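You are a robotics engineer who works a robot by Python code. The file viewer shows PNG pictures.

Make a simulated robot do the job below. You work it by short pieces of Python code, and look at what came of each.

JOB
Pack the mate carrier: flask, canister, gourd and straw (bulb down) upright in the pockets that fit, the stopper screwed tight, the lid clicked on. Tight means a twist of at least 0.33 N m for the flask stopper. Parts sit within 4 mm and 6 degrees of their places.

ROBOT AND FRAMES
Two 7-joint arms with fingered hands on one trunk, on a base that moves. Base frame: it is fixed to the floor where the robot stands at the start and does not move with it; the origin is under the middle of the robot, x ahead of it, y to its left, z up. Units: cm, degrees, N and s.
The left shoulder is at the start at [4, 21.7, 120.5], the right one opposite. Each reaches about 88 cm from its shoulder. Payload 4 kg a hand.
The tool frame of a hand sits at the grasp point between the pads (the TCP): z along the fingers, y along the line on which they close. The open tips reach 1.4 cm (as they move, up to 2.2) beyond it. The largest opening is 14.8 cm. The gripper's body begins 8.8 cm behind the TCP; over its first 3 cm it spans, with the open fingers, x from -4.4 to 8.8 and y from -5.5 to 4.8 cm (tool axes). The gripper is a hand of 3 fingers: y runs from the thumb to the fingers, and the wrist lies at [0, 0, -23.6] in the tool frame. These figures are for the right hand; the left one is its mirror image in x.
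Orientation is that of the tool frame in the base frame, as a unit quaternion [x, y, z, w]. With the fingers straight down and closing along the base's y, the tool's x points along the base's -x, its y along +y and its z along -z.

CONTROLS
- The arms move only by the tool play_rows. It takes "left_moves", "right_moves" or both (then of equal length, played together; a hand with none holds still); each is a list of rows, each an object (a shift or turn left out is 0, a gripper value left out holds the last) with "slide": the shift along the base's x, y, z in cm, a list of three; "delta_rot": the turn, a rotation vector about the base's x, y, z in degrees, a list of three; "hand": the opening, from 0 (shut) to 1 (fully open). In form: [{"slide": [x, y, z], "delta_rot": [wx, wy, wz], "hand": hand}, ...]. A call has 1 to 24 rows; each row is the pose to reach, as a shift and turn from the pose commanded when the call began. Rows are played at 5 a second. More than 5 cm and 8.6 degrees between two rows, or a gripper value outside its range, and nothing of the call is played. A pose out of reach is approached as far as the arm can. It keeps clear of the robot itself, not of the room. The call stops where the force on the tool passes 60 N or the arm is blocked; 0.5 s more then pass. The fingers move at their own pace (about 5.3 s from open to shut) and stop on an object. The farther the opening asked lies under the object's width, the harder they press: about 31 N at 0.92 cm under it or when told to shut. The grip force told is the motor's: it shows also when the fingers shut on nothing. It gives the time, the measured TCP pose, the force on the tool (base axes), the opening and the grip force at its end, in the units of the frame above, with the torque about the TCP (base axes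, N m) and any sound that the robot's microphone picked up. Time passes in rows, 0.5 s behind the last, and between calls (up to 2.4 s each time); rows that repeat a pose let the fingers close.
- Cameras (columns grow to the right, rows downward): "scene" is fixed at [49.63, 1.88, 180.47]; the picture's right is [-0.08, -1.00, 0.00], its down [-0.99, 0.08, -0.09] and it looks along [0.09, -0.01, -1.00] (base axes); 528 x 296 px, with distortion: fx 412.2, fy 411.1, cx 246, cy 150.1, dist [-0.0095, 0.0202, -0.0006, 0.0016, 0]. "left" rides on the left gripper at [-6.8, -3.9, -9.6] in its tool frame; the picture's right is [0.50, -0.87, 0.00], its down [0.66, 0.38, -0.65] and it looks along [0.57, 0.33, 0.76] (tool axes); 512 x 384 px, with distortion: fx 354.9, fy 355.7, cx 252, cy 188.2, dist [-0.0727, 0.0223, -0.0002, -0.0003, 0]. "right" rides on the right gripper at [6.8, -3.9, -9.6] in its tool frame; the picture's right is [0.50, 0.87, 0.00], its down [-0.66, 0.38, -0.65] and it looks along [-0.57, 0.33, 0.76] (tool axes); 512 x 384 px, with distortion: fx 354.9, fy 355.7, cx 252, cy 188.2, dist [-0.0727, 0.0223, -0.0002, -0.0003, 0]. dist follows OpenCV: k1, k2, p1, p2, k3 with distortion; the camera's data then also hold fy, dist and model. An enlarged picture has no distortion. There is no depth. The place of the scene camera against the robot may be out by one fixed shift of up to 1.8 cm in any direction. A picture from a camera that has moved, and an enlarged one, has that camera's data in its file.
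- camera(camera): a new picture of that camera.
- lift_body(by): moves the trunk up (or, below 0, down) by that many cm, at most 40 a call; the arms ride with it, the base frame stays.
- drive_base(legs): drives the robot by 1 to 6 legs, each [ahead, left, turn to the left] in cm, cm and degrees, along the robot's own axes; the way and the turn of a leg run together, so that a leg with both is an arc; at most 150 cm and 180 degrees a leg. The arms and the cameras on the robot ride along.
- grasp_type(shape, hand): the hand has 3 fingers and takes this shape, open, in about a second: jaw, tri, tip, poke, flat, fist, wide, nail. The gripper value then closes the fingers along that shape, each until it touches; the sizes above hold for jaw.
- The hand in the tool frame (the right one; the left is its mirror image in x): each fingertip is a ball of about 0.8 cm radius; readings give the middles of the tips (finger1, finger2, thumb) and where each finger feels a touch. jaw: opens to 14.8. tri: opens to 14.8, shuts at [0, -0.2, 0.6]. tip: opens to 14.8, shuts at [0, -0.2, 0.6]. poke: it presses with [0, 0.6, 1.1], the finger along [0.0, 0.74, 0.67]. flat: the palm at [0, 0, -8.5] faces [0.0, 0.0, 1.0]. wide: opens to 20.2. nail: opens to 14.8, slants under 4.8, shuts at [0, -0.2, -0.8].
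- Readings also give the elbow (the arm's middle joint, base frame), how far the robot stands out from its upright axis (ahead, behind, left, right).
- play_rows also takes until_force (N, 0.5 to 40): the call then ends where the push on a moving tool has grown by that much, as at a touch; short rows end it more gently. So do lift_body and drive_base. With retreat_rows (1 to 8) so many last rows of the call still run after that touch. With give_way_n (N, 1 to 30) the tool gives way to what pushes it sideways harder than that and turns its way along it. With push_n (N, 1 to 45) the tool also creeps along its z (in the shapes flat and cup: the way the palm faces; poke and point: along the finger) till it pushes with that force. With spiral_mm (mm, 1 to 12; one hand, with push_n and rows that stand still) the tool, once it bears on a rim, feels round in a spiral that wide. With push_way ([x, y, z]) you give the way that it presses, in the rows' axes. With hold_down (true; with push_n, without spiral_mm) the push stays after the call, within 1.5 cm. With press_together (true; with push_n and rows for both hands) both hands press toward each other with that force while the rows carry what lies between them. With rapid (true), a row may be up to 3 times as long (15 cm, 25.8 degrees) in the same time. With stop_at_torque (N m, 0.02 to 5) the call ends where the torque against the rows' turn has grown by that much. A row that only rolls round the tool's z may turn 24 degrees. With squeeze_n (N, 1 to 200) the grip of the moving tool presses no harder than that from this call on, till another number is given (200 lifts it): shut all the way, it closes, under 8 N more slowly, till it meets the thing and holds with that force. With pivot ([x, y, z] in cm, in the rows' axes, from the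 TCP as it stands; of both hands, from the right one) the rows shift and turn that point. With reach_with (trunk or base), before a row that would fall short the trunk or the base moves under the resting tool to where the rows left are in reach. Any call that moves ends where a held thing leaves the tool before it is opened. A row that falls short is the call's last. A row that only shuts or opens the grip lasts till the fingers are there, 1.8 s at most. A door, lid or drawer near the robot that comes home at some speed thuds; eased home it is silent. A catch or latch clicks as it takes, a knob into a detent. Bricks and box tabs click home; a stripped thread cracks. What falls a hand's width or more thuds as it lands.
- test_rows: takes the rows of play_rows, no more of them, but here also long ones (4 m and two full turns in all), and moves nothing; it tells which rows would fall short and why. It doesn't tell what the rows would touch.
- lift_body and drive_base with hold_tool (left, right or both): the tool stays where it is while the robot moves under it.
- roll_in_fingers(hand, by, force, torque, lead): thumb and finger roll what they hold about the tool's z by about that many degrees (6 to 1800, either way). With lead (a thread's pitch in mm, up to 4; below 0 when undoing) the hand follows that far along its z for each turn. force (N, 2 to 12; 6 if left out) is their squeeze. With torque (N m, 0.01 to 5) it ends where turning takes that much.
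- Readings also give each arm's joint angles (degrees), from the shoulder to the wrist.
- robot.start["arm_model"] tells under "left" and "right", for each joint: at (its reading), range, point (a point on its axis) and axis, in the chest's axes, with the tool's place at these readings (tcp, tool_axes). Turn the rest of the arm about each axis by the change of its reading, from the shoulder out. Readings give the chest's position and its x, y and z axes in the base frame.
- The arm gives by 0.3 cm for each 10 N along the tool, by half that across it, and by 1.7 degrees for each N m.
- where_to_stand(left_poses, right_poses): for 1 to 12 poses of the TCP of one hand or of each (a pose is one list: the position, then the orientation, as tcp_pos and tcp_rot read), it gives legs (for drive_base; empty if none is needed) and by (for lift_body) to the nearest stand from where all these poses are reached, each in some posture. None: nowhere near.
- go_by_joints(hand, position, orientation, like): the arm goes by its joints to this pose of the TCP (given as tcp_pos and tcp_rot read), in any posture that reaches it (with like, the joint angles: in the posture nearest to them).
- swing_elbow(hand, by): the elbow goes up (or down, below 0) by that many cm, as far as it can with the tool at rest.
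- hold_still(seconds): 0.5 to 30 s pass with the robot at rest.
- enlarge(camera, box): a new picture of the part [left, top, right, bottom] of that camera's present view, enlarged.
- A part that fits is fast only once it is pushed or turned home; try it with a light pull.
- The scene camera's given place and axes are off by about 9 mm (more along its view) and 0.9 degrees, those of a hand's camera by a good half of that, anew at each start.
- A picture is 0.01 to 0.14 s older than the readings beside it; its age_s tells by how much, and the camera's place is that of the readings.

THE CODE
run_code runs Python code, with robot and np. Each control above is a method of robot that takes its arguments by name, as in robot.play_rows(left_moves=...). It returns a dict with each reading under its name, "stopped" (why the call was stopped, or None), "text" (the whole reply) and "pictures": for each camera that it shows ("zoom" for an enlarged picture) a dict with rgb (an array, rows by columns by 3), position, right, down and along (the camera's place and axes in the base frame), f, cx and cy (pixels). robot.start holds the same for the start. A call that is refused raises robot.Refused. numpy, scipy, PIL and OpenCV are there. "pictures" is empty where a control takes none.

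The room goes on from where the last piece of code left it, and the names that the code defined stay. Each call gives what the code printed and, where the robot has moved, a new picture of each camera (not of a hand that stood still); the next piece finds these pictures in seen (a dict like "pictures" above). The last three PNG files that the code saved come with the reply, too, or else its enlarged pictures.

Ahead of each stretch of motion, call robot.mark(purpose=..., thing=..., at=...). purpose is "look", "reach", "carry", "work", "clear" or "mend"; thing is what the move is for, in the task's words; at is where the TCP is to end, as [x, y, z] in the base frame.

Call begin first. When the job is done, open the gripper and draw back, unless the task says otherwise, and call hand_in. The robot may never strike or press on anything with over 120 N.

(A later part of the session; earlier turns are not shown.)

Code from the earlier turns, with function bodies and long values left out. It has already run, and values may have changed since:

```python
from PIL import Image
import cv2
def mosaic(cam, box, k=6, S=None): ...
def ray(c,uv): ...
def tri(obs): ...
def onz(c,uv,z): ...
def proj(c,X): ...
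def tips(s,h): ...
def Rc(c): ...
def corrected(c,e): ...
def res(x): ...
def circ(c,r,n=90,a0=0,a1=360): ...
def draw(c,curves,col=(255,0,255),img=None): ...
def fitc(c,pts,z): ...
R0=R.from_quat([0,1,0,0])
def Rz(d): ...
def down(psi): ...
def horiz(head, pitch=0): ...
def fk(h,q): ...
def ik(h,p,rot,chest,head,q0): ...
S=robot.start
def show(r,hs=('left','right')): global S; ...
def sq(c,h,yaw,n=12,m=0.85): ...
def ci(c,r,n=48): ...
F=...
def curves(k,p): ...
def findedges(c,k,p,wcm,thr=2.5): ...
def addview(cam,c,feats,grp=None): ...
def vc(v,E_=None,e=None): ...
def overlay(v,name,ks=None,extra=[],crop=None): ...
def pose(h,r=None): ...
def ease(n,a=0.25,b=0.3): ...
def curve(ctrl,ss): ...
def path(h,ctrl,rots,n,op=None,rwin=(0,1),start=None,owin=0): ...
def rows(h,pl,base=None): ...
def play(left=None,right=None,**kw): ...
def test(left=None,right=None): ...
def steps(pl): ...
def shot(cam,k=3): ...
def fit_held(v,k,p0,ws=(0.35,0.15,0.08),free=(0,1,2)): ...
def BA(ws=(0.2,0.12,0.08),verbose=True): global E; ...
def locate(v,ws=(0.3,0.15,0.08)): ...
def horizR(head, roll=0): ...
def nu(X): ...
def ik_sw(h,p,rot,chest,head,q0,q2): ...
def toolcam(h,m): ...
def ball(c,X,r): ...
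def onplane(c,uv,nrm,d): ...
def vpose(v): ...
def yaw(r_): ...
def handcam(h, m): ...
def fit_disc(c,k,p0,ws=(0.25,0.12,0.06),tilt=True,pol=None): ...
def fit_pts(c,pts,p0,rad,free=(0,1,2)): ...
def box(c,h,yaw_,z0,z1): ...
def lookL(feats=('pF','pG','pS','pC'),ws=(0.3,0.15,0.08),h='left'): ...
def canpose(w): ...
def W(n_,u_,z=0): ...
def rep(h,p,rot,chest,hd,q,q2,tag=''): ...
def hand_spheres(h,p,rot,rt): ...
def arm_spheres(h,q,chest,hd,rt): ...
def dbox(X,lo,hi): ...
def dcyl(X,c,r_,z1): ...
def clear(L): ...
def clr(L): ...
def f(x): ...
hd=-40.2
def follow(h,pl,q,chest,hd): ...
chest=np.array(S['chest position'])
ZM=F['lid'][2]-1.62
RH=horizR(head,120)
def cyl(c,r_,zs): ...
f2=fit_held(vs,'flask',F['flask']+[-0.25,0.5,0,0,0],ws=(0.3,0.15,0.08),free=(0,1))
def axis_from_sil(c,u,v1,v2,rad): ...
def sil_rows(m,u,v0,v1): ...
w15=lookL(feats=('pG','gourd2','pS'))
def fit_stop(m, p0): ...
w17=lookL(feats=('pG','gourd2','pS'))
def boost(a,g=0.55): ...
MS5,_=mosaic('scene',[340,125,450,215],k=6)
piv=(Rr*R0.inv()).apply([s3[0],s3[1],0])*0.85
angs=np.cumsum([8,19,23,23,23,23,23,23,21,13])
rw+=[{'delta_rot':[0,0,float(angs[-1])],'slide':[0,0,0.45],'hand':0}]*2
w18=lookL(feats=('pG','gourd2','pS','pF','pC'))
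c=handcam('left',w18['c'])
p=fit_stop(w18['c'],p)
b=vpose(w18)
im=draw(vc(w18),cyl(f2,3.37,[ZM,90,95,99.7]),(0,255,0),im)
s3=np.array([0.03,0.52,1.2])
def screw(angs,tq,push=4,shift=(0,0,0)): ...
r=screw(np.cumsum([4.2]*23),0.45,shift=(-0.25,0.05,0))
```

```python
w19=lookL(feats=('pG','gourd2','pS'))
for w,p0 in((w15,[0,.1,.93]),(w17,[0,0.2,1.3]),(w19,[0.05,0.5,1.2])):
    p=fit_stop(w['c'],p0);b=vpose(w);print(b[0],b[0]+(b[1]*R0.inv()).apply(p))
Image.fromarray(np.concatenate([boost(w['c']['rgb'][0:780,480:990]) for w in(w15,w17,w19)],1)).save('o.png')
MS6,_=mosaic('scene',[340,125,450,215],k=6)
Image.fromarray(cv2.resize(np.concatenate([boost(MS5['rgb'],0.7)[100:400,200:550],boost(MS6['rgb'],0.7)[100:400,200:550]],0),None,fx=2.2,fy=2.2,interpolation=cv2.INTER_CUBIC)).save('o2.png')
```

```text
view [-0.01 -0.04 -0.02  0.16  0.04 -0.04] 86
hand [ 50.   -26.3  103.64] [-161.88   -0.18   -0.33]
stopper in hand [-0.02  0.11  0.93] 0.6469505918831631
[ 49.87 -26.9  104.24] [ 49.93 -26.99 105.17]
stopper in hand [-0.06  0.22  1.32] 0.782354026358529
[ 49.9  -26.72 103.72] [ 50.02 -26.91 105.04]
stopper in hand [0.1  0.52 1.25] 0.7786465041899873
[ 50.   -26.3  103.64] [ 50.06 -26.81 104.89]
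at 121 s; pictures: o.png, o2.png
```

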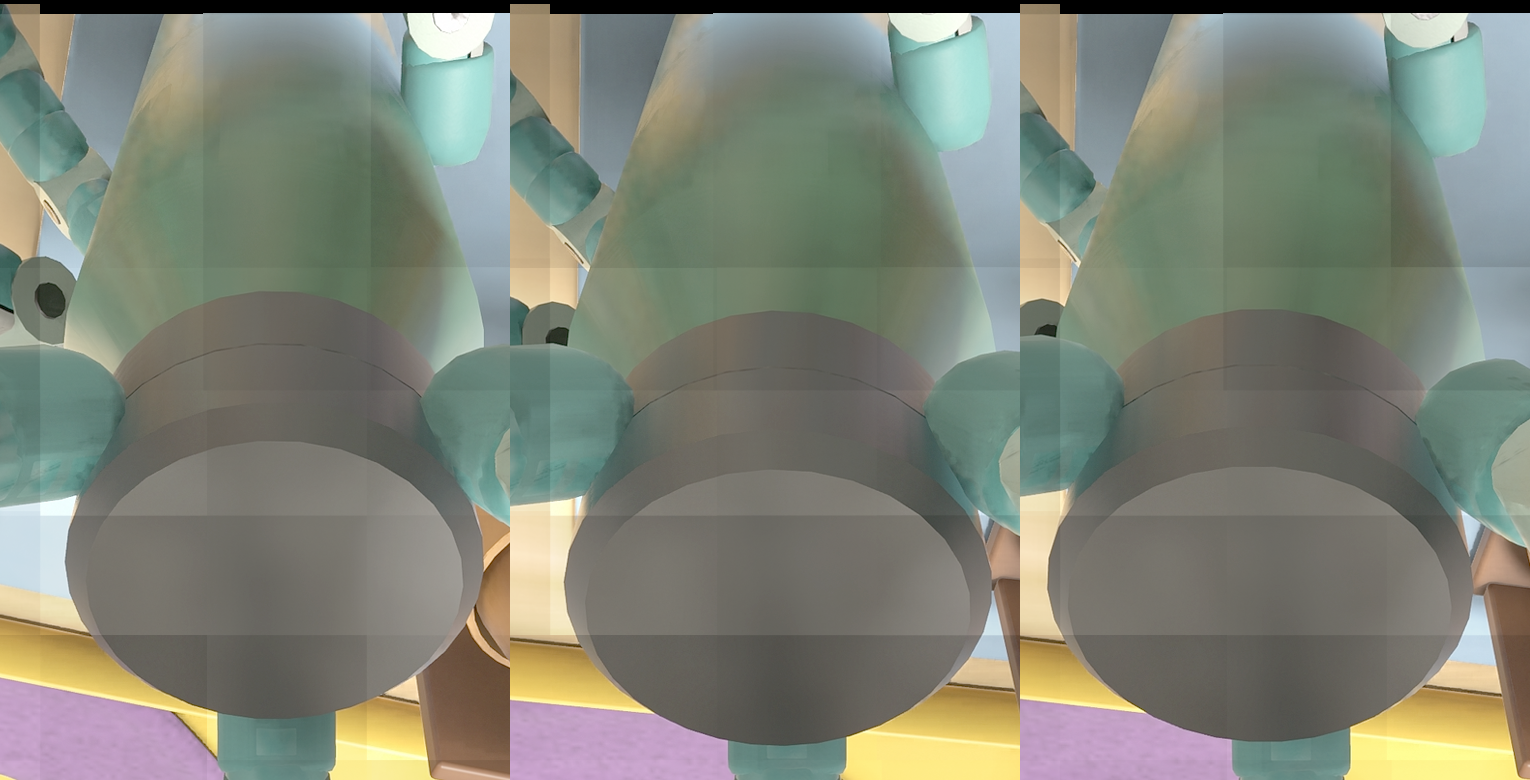

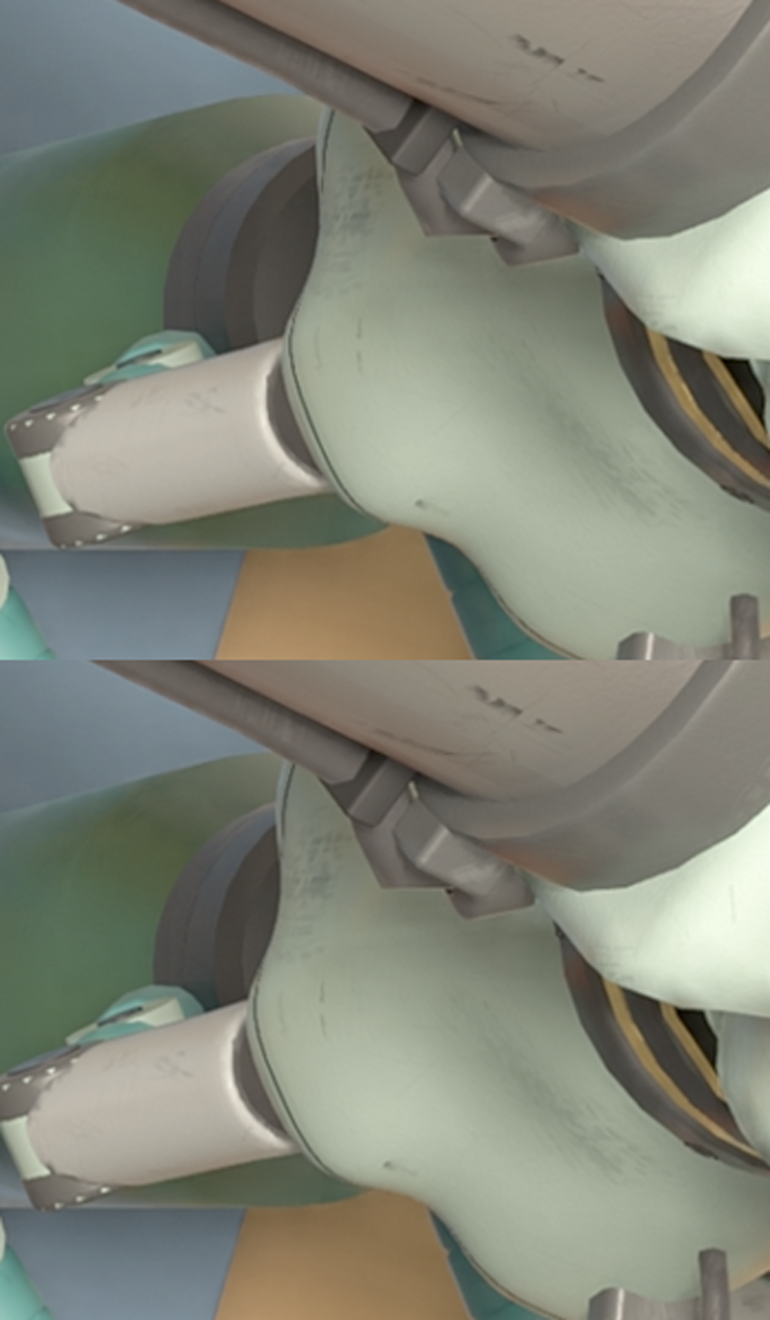

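```python
rw=[{'hand':6.4/14.8,'slide':[0,-0.05,0.05]}]
angs=np.cumsum([8,19,23,23,23,23,23,18,10]);sl=[0.05,-0.55,0.35]
for a in angs: rw.append({'delta_rot':[0,0,float(a)],'slide':sl,'hand':6.4/14.8})
rw+=[{'delta_rot':[0,0,float(angs[-1])],'slide':sl,'hand':0}]*2
r=show(robot.play_rows(left_moves=rw),['left'])
m=shot('left');p=fit_stop(m,[0,0.1,1.15]);p=fit_stop(m,p)
Image.fromarray(draw(handcam('left',m),[circ(p,2.3)],img=boost(m['rgb']))[:800,300:1200]).save('o.png')
s3=p+[-0.06,0.03,0]
if r['stopped'] is None and r['left_grip_force']>25 and np.abs(s3[:2]).max()<0.35:
    r=screw(np.cumsum([3.5]*24),0.42,push=4)
```

```text
t 125.6 stopped: None
left pos [50.01, -26.97, 103.84] zyx [8.15 0.25 0.33] F [0.2, -1.0, 0.3] T [0.03, -0.02, 0.02] open 4.43 grip 31.4
   tips [[-2.57, 1.53, 0.51], [2.56, 1.59, 0.61], [0.0, -2.86, 0.47]] q [107.1, 14.0, -100.7, 94.9, -104.3, 99.2, 6.3] elbow [60.49, -1.18, 130.29]
  | left_mean force: [0.39, -0.63, -0.37]
  | left_touch: [[-2.3, 1.42, 0.38], [2.17, 1.42, 0.41], [0.04, -2.36, 0.4]]
  | right_mean force: [0.0, 0.25, 0.3]
  | right_touch: [[1.97, 0.71, 0.2], [-4.62, 2.53, 0.51], [-0.4, -3.24, 0.53]]
  | left joints allow a turn about the tool's z of: [170.0, -200.0]
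  | robot x, y, heading: [13.05, 3.28, -40.2]
  | chest position: [13.31, 2.54, 120.25]
  | stops so far: 1
stopper in hand [0.09 0.09 1.34] 1.3962488026927242
stopper in hand [0.07 0.27 1.25] 1.0634605732709606
t 128.8 stopped: stopped in row 10 (left hand): the torque grew by the amount asked; the commanded pose is now the measured one
left pos [49.86, -26.91, 103.66] zyx [-20.73   0.14   0.49] F [0.0, -1.4, 1.0] T [-0.01, 0.1, 0.42] open 4.53 grip 31.2
   tips [[-2.6, 1.73, 0.51], [2.65, 1.47, 0.49], [0.0, -2.86, 0.47]] q [108.3, 13.6, -102.6, 94.7, -102.3, 97.2, -22.2] elbow [60.37, -1.28, 131.2]
right pos [50.5, -29.0, 92.76] zyx [149.97 -65.85  90.09] F [-0.7, 2.3, -0.3] T [-0.14, -0.01, -0.37] open 6.6 grip 25.5
   tips [[2.14, 0.46, 0.14], [-5.16, 2.84, 0.54], [0.0, -3.48, 0.39]] q [22.6, 33.8, -45.3, 105.9, -75.8, 21.9, -44.7] elbow [1.02, -39.37, 91.89]
  | left_touch: [[-2.21, 1.35, 0.46], [2.27, 1.33, 0.37], [-0.01, -2.41, 0.43]]
  | right_touch: [[1.78, 0.75, 0.19], [-4.75, 2.68, 0.5], [-0.39, -3.19, 0.48]]
  | left joints allow a turn about the tool's z of: [150.0, -230.0]
  | robot x, y, heading: [13.05, 3.28, -40.2]
  | chest position: [13.27, 2.57, 120.25]
  | stops so far: 1
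  | stopped in row 10 (left hand): the torque grew by the amount asked; the commanded pose is now the measured one
at 129 s; pictures: scene, left, o.png
```

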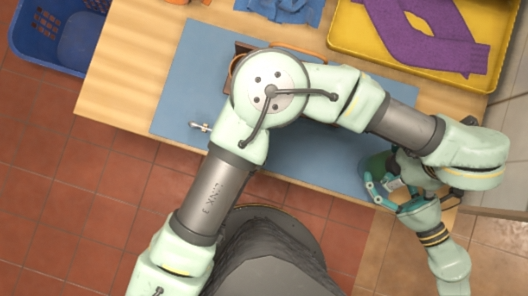

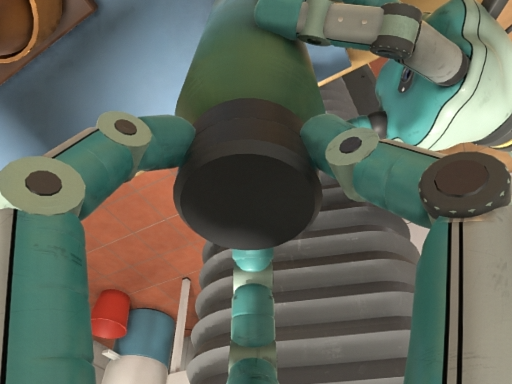

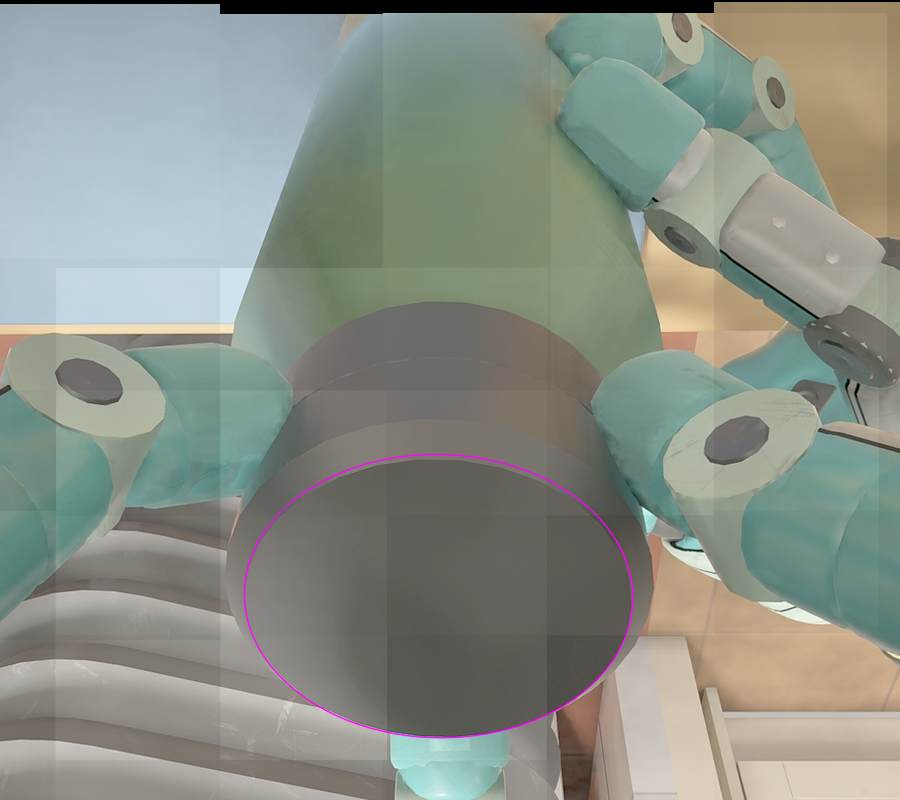

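```python
Pr,Rr=pose('right')
end=Pr-RH.apply([0,0,11])+W(-2.0,3.0,1.5)
robot.mark(purpose='clear',thing='flask',at=[float(x) for x in end])
plr=[(Pr,Rr,12.6)]*3+path('right',[Pr-RH.apply([0,0,6.5])+W(-.3,.3),end],horizR(27,120),9,op=12.6)
Q=follow('right',plr,S['right_joint angles'],chest,hd)
for q in Q[3::2]:
    L,p_,_,pts=arm_spheres('right',q,chest,hd,7.1);print('  ',q.round(0),nu(p_),clear(L))
r=show(robot.play_rows(right_moves=rows('right',plr)))
w20=lookL(feats=('pG',),ws=())
```

```text
[ 22.  34. -44. 105. -74.  24. -47.] [57.2 -8.9 92.8] {'wall': 5.5, 'table': 1.6, 'flask': 0.7, 'carrier': 12.3}
   [ 18.  37. -40. 107. -71.  27. -51.] [ 55.  -10.7  92.9] {'wall': 4.2, 'table': 1.8, 'flask': 1.3, 'carrier': 15.2}
   [ 14.  40. -37. 110. -69.  30. -54.] [ 52.3 -12.3  93.2] {'wall': 2.6, 'table': 2.1, 'flask': 2.9, 'carrier': 18.4}
   [ 10.  43. -33. 114. -67.  31. -56.] [ 49.4 -13.3  93.9] {'wall': 2.2, 'table': 2.7, 'flask': 4.8, 'carrier': 20.7}
   [  8.  45. -32. 116. -66.  31. -57.] [ 48.  -13.5  94.3] {'wall': 2.9, 'table': 3.1, 'flask': 5.8, 'carrier': 21.6}
t 132.9 stopped: None
left pos [49.81, -27.07, 103.54] zyx [-21.2    0.05   0.36] F [-0.6, -0.5, 0.2] T [-0.01, 0.06, 0.03] open 4.55 grip 31.0
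   tips [[-2.64, 1.62, 0.45], [2.59, 1.61, 0.44], [0.0, -2.86, 0.47]] q [108.2, 13.7, -102.6, 94.9, -102.3, 97.1, -22.6] elbow [60.37, -1.28, 131.2]
right pos [39.67, -30.1, 94.27] zyx [150.53 -62.69  90.28] F [0.7, -0.1, -0.9] T [0.0, 0.07, -0.02] open 12.81 grip 0.0
   tips [[6.16, 3.5, 0.59], [-6.21, 3.59, 0.6], [0.0, -7.11, 0.64]] q [8.0, 45.5, -32.1, 117.6, -65.8, 30.7, -56.5] elbow [-9.4, -39.08, 94.09]
  | left_touch: [[-2.2, 1.37, 0.43], [2.25, 1.32, 0.4], [-0.04, -2.41, 0.36]]
  | right joints allow a turn about the tool's z of: [350.0, -120.0]
  | robot x, y, heading: [13.05, 3.28, -40.2]
  | chest position: [13.28, 2.51, 120.17]
  | stops so far: 1
no locate cannot access local variable 'ob' where it is not associated with a value
hand [ 50.04 -26.98 103.47] [-21.22   0.01   0.37]
at 133 s; pictures: scene, right, 747_zoom.png, 748_zoom.png, 749_zoom.png
```

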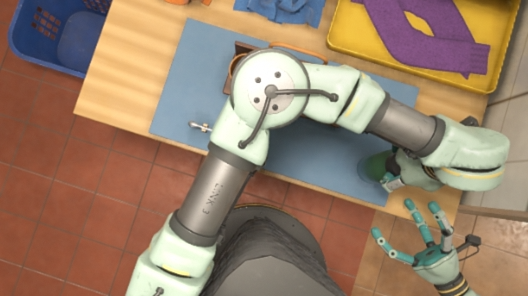

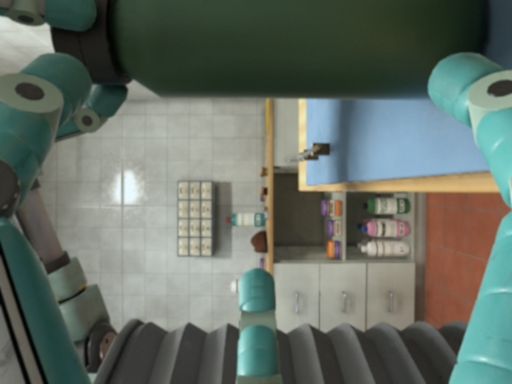

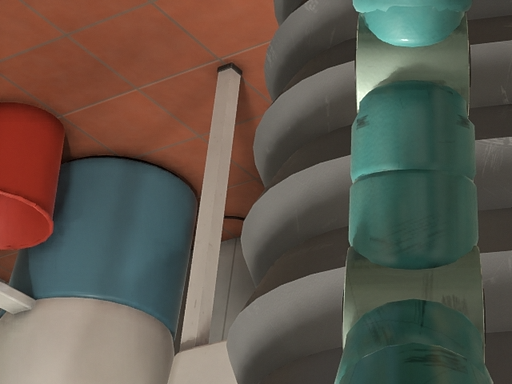

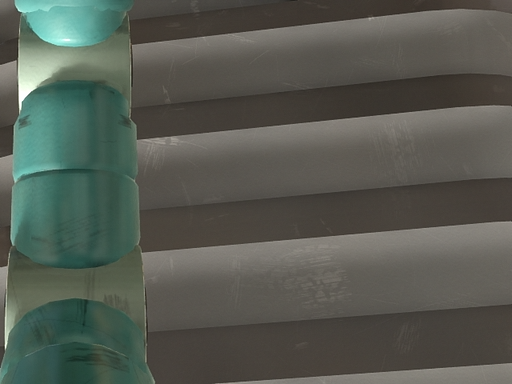

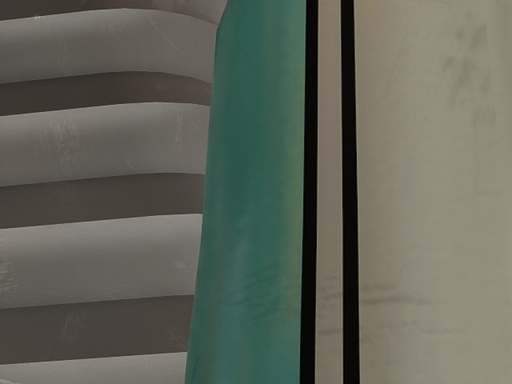

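```python
MR12=shot('right');MS7,_=mosaic('scene',[340,125,450,215],k=6)
pf=F['pF'];P,Rr=pose('left');s3=np.array([0,0.24,1.3])
Rt=Rz(-59)*Rr
off=(Rt*R0.inv()).apply(s3);T=np.array([pf[0]-off[0],pf[1]-off[1],113.5])
robot.mark(purpose='carry',thing='flask',at=[float(T[0]),float(T[1]),104.7])
pl=path('left',[[P[0],P[1],112],W(59,16,117.5),[T[0],T[1],117.5],T],Rt,23);pl+=[pl[-1]]
for p_,_,_ in pl: print(nu(p_-[0,0,20.3]))
test(left=pl)
```

```text
[56.3 -7.  83.8]
[56.3 -6.9 84.7]
[56.3 -6.6 86.1]
[56.4 -6.  87.8]
[56.5 -4.7 89.7]
[56.8 -2.8 91.4]
[57.  -0.7 92.7]
[57.3  1.7 93.6]
[57.6  4.1 94.3]
[57.9  6.5 94.9]
[58.3  8.9 95.5]
[58.8 11.4 95.9]
[59.5 13.8 96.4]
[60.4 16.1 96.7]
[61.4 18.4 97. ]
[62.7 20.6 97.2]
[64.2 22.6 97.2]
[65.6 24.4 96.9]
[66.7 25.8 96.3]
[67.4 26.8 95.4]
[67.8 27.2 94.4]
[67.9 27.4 93.6]
[67.9 27.4 93.2]
[67.9 27.4 93.2]
every row is in reach
left fingertips at the last pose, as now bent (base frame): [[75.4, -1.5, 112.9], [74.5, 3.6, 112.9], [70.6, 0.3, 112.9]]
at 133 s; pictures: scene, 768_zoom.png, 769_zoom.png, 770_zoom.png
```

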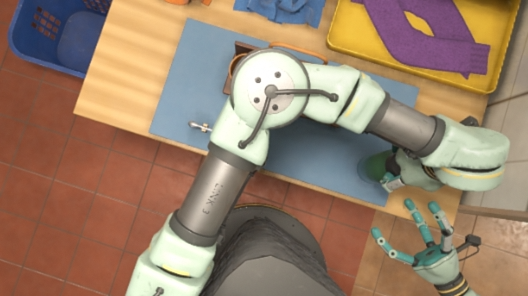

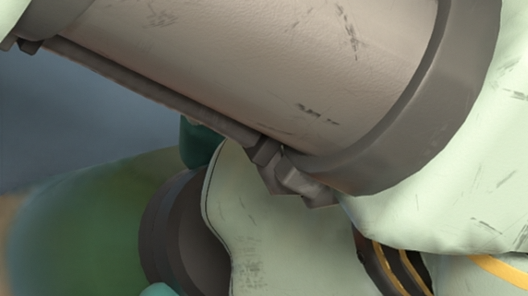

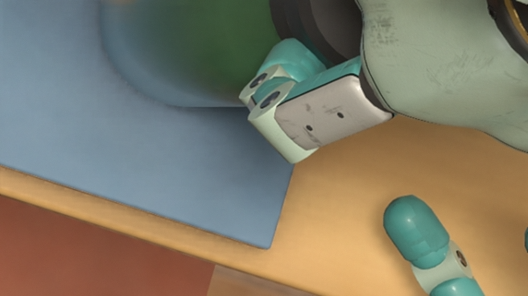

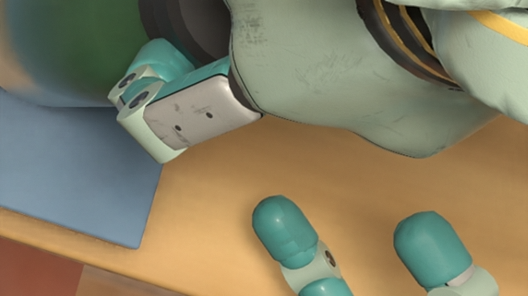

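```python
r=play(left=pl)
w21=lookL(feats=('pF',),ws=(0.25,0.12,0.08))
p=fit_stop(w21['c'],[0.07,0.27,1.3]);b=vpose(w21);sw=b[0]+(b[1]*R0.inv()).apply(p);print('stopper',sw)
overlay(w21,'o.png',extra=cyl(sw,3.37,[sw[2]-21.65,sw[2]-15,sw[2]-10,sw[2]-5.15]))
MS8,_=mosaic('scene',[190,20,310,120],k=6);vs=dict(cam='scene',c=MS8,feats=['pF'],e=np.zeros(6))
im=draw(vc(vs),[circ(pf[:3],pf[3]),circ(pf[:3],pf[4])]);im=draw(vc(vs),cyl(pf,3.37,[sw[2]-21.65,100,105]),(0,255,0),im)
Image.fromarray(cv2.resize(im,None,fx=2,fy=2,interpolation=cv2.INTER_CUBIC)).save('o2.png')
v13=lookL(feats=('pF',),ws=(),h='right');overlay(v13,'o3.png',extra=cyl(pf,3.37,[sw[2]-21.65,100,105]))
```

```text
t 138.8 stopped: None
left pos [73.39, 0.8, 113.39] zyx [-80.18  -0.15   0.18] F [-0.6, -0.4, -3.3] T [0.01, -0.03, 0.02] open 4.55 grip 31.5
   tips [[-2.64, 1.62, 0.45], [2.59, 1.61, 0.44], [0.0, -2.86, 0.47]] q [131.9, 54.7, -121.5, 93.6, -104.7, 113.7, -134.3] elbow [62.34, 26.33, 134.56]
  | left_touch: [[-2.28, 1.35, 0.42], [2.24, 1.44, 0.41], [-0.07, -2.36, 0.48]]
  | left joints allow a turn about the tool's z of: [40.0, -330.0]
  | robot x, y, heading: [13.05, 3.28, -40.2]
  | chest position: [13.34, 2.74, 120.13]
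  | stops so far: 1
view [ 0.02 -0.01 -0.02  0.1   0.13  0.07] 6
hand [ 73.4    0.77 113.29] [-80.     0.1    0.15]
stopper in hand [0.08 0.25 1.35] 0.7592056574185364
stopper [ 73.66   0.73 114.64]
no locate cannot access local variable 'ob' where it is not associated with a value
hand [ 39.88 -29.89  94.45] [150.06 -62.63  89.82]
at 139 s; pictures: scene, left, o.png, o2.png, o3.png
```

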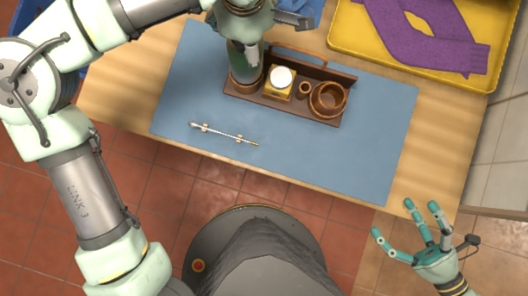

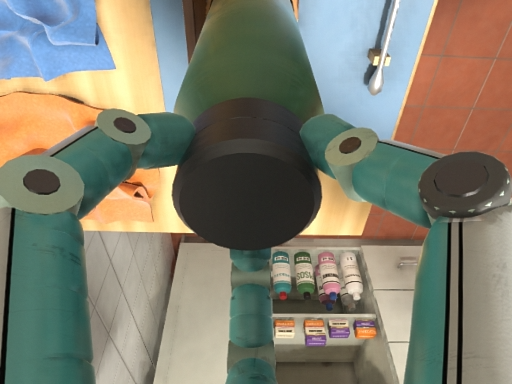

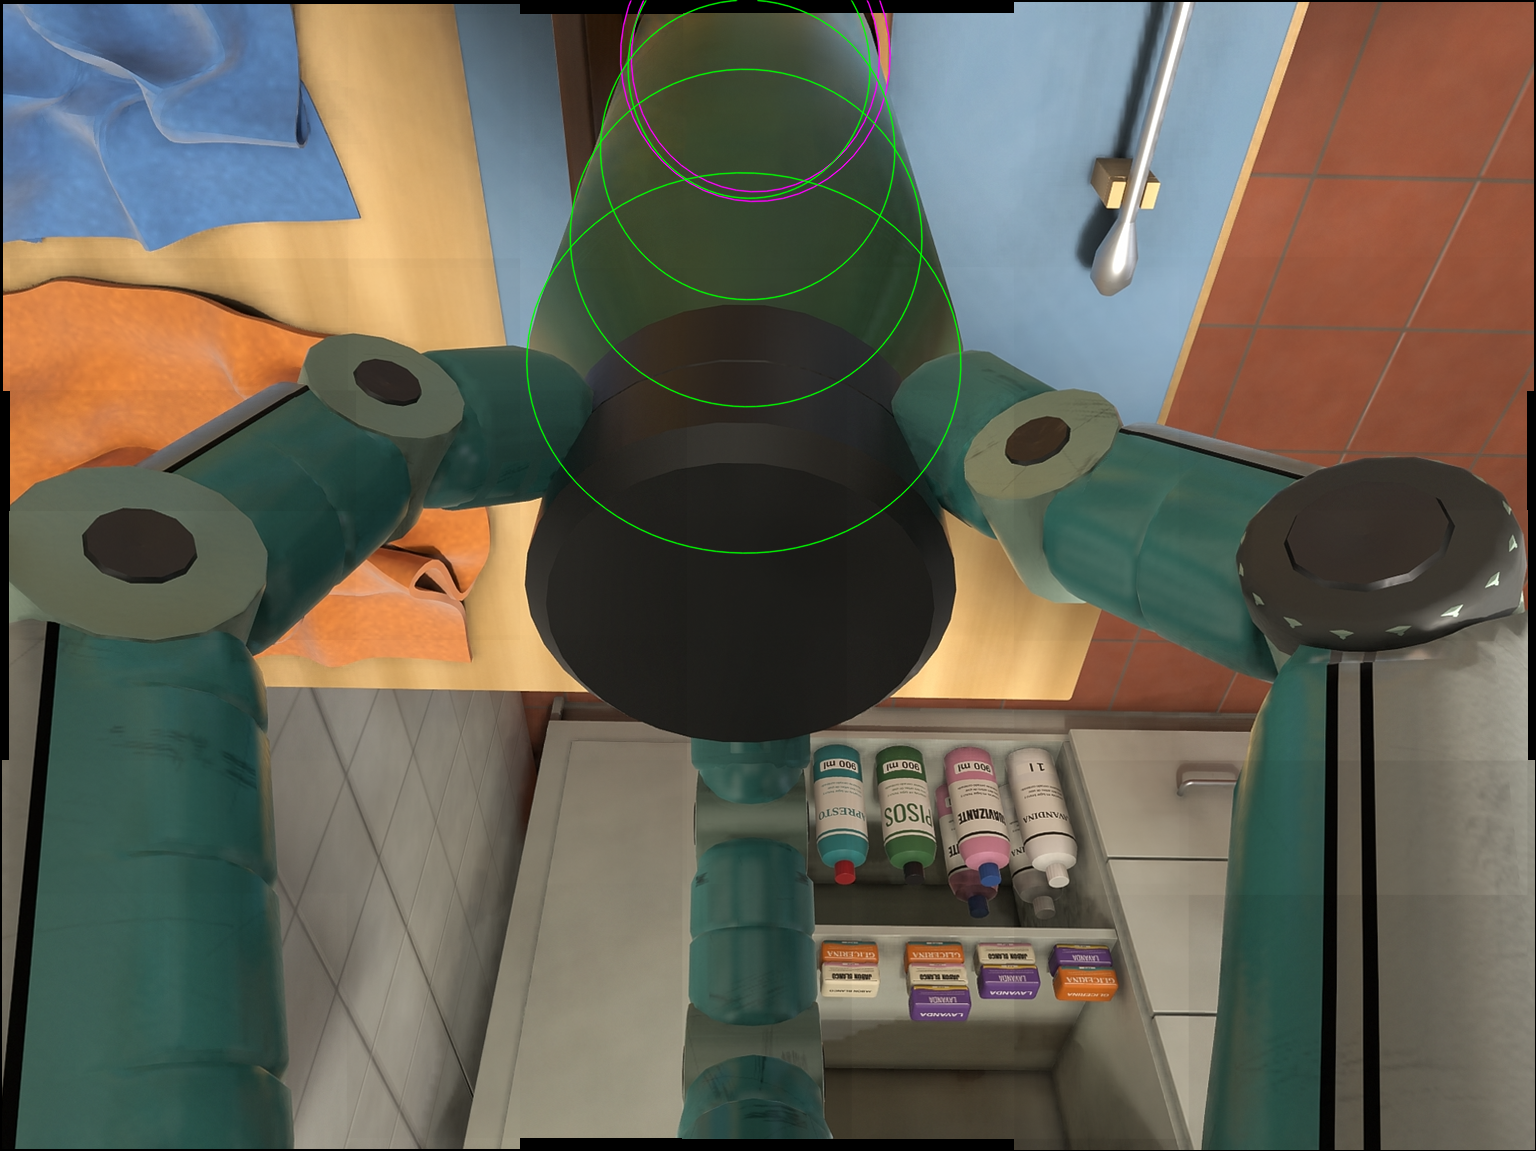

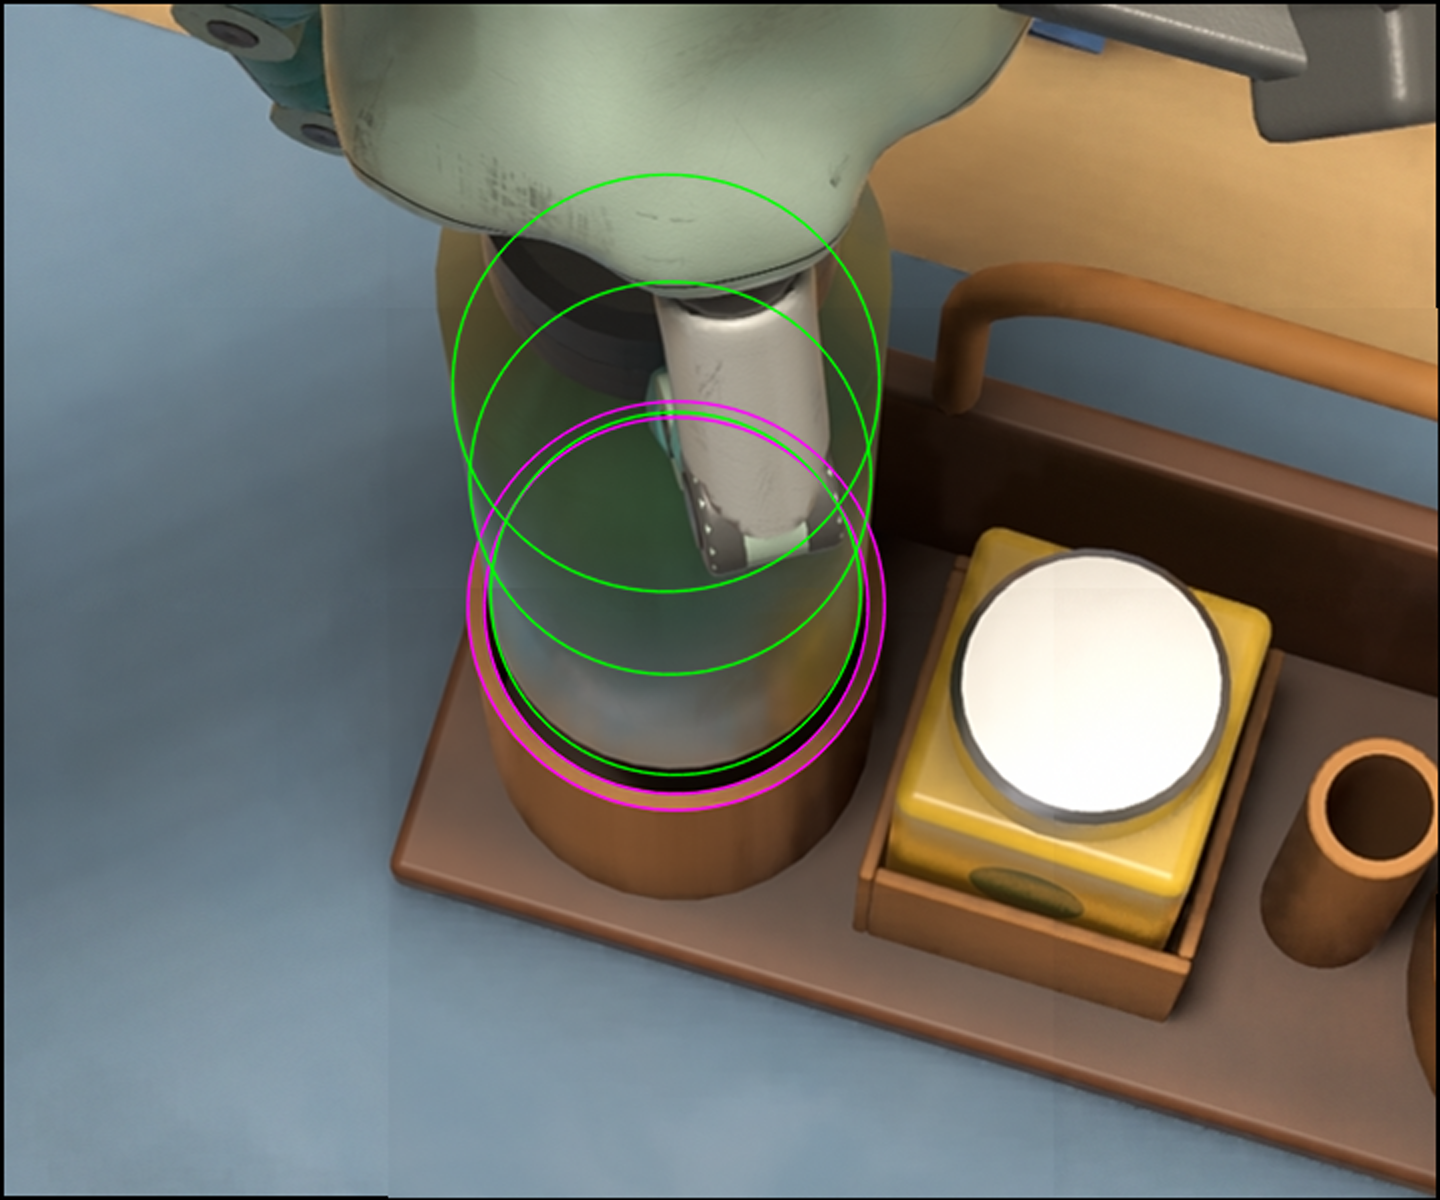

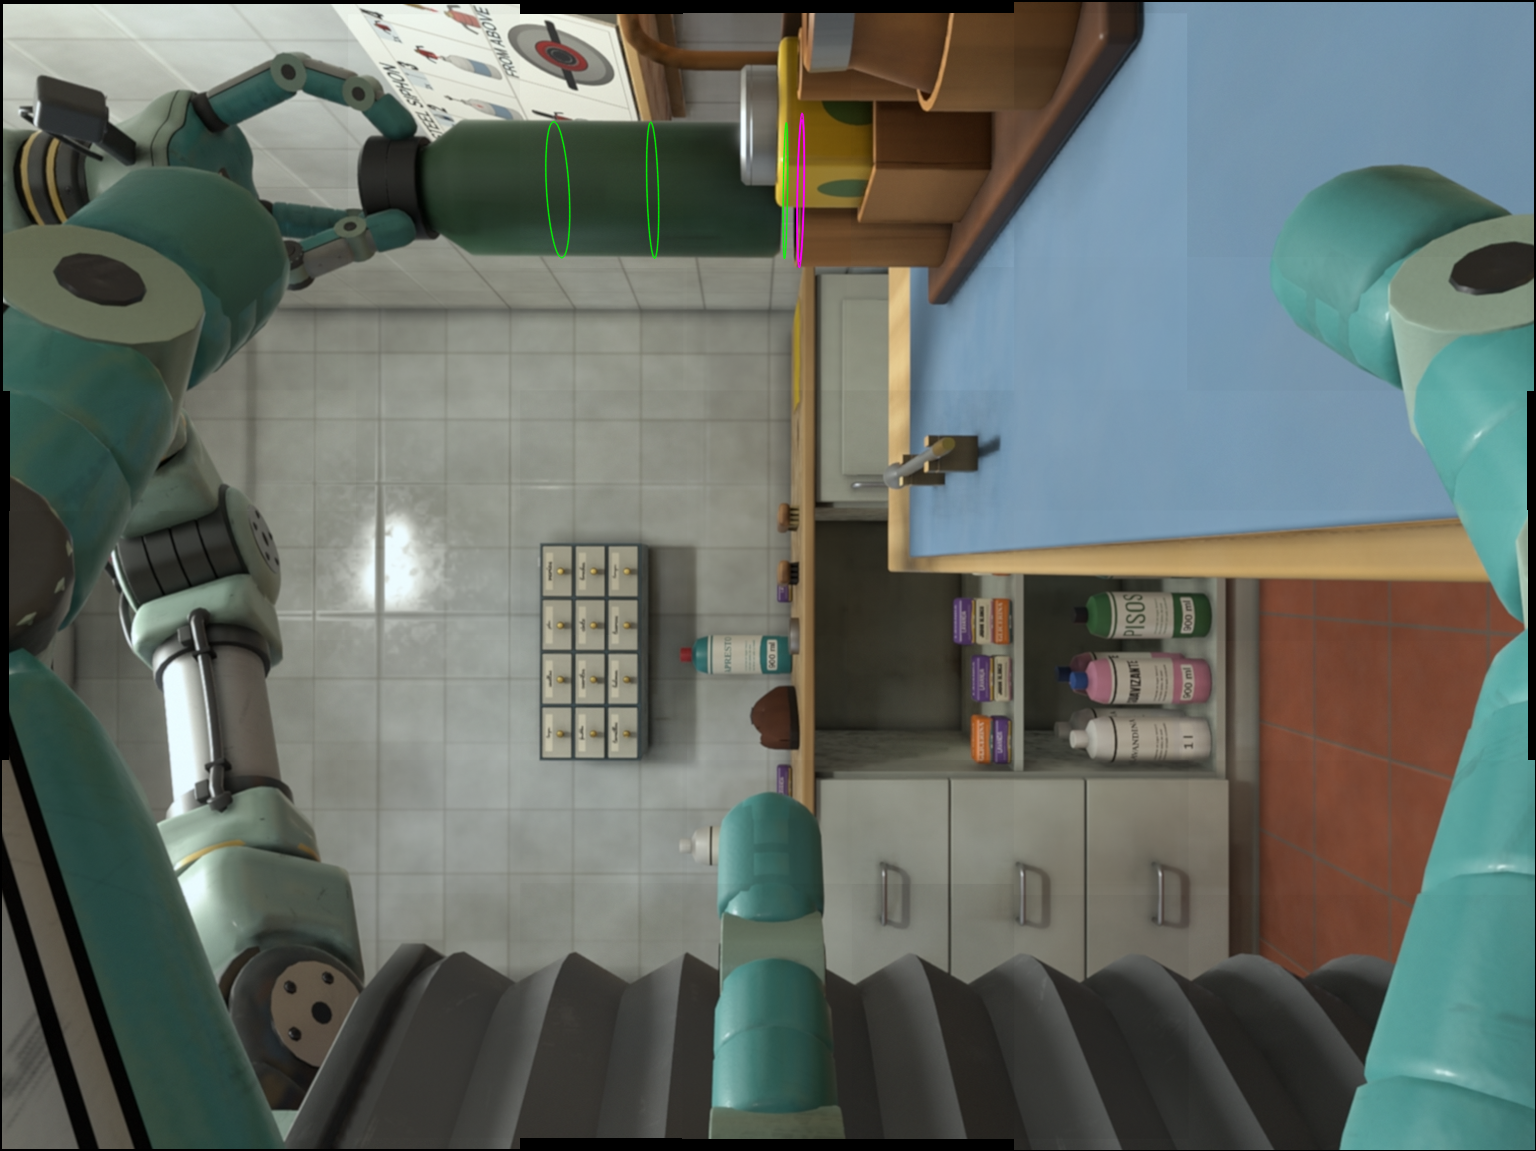

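```python
P,Rr=pose('left')
pl=[(P+[-0.1,0.0,-z],Rr,None) for z in [0.3,0.7,1.1]+list(np.arange(1.58,8.4,0.48))+[8.6,8.85,9.1,9.35,9.6]]
print(len(pl))
r=play(left=pl,until_force=6)
MS9,_=mosaic('scene',[170,20,370,160],k=6);vs=dict(cam='scene',c=MS9,feats=['pF','pG','pS','pC'],e=np.zeros(6))
overlay(vs,'o.png')
v14=lookL(feats=('pF',),ws=(),h='right');overlay(v14,'o3.png',extra=cyl(pf,3.37,[84.4,100.9])+cyl(pf,2.3,[106.05]),crop=(200,0,1200,600))
```

```text
23
t 143.9 stopped: stopped in row 23 (left hand): the force on the tool changed by as much as was asked; the commanded pose now lies on the row's line, as far along as the tool got
left pos [73.16, 0.7, 104.8] zyx [-80.18  -0.15   0.18] F [0.4, -0.1, -1.7] T [0.01, 0.02, -0.01] open 4.55 grip 30.6
   tips [[-2.64, 1.62, 0.45], [2.59, 1.61, 0.44], [0.0, -2.86, 0.47]] q [121.5, 58.3, -120.0, 99.9, -106.9, 102.6, -125.1] elbow [63.62, 27.38, 130.3]
  | left_touch: [[-2.21, 1.38, 0.42], [2.22, 1.35, 0.39], [-0.06, -2.46, 0.31]]
  | left joints allow a turn about the tool's z of: [40.0, -330.0]
  | robot x, y, heading: [13.05, 3.28, -40.2]
  | chest position: [13.32, 2.74, 120.13]
  | stops so far: 1
  | stopped in row 23 (left hand): the force on the tool changed by as much as was asked; the commanded pose now lies on the row's line, as far along as the tool got
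no locate cannot access local variable 'ob' where it is not associated with a value
hand [ 39.89 -29.9   94.45] [150.11 -62.62  89.87]
at 144 s; pictures: scene, left, o.png, o3.png
```

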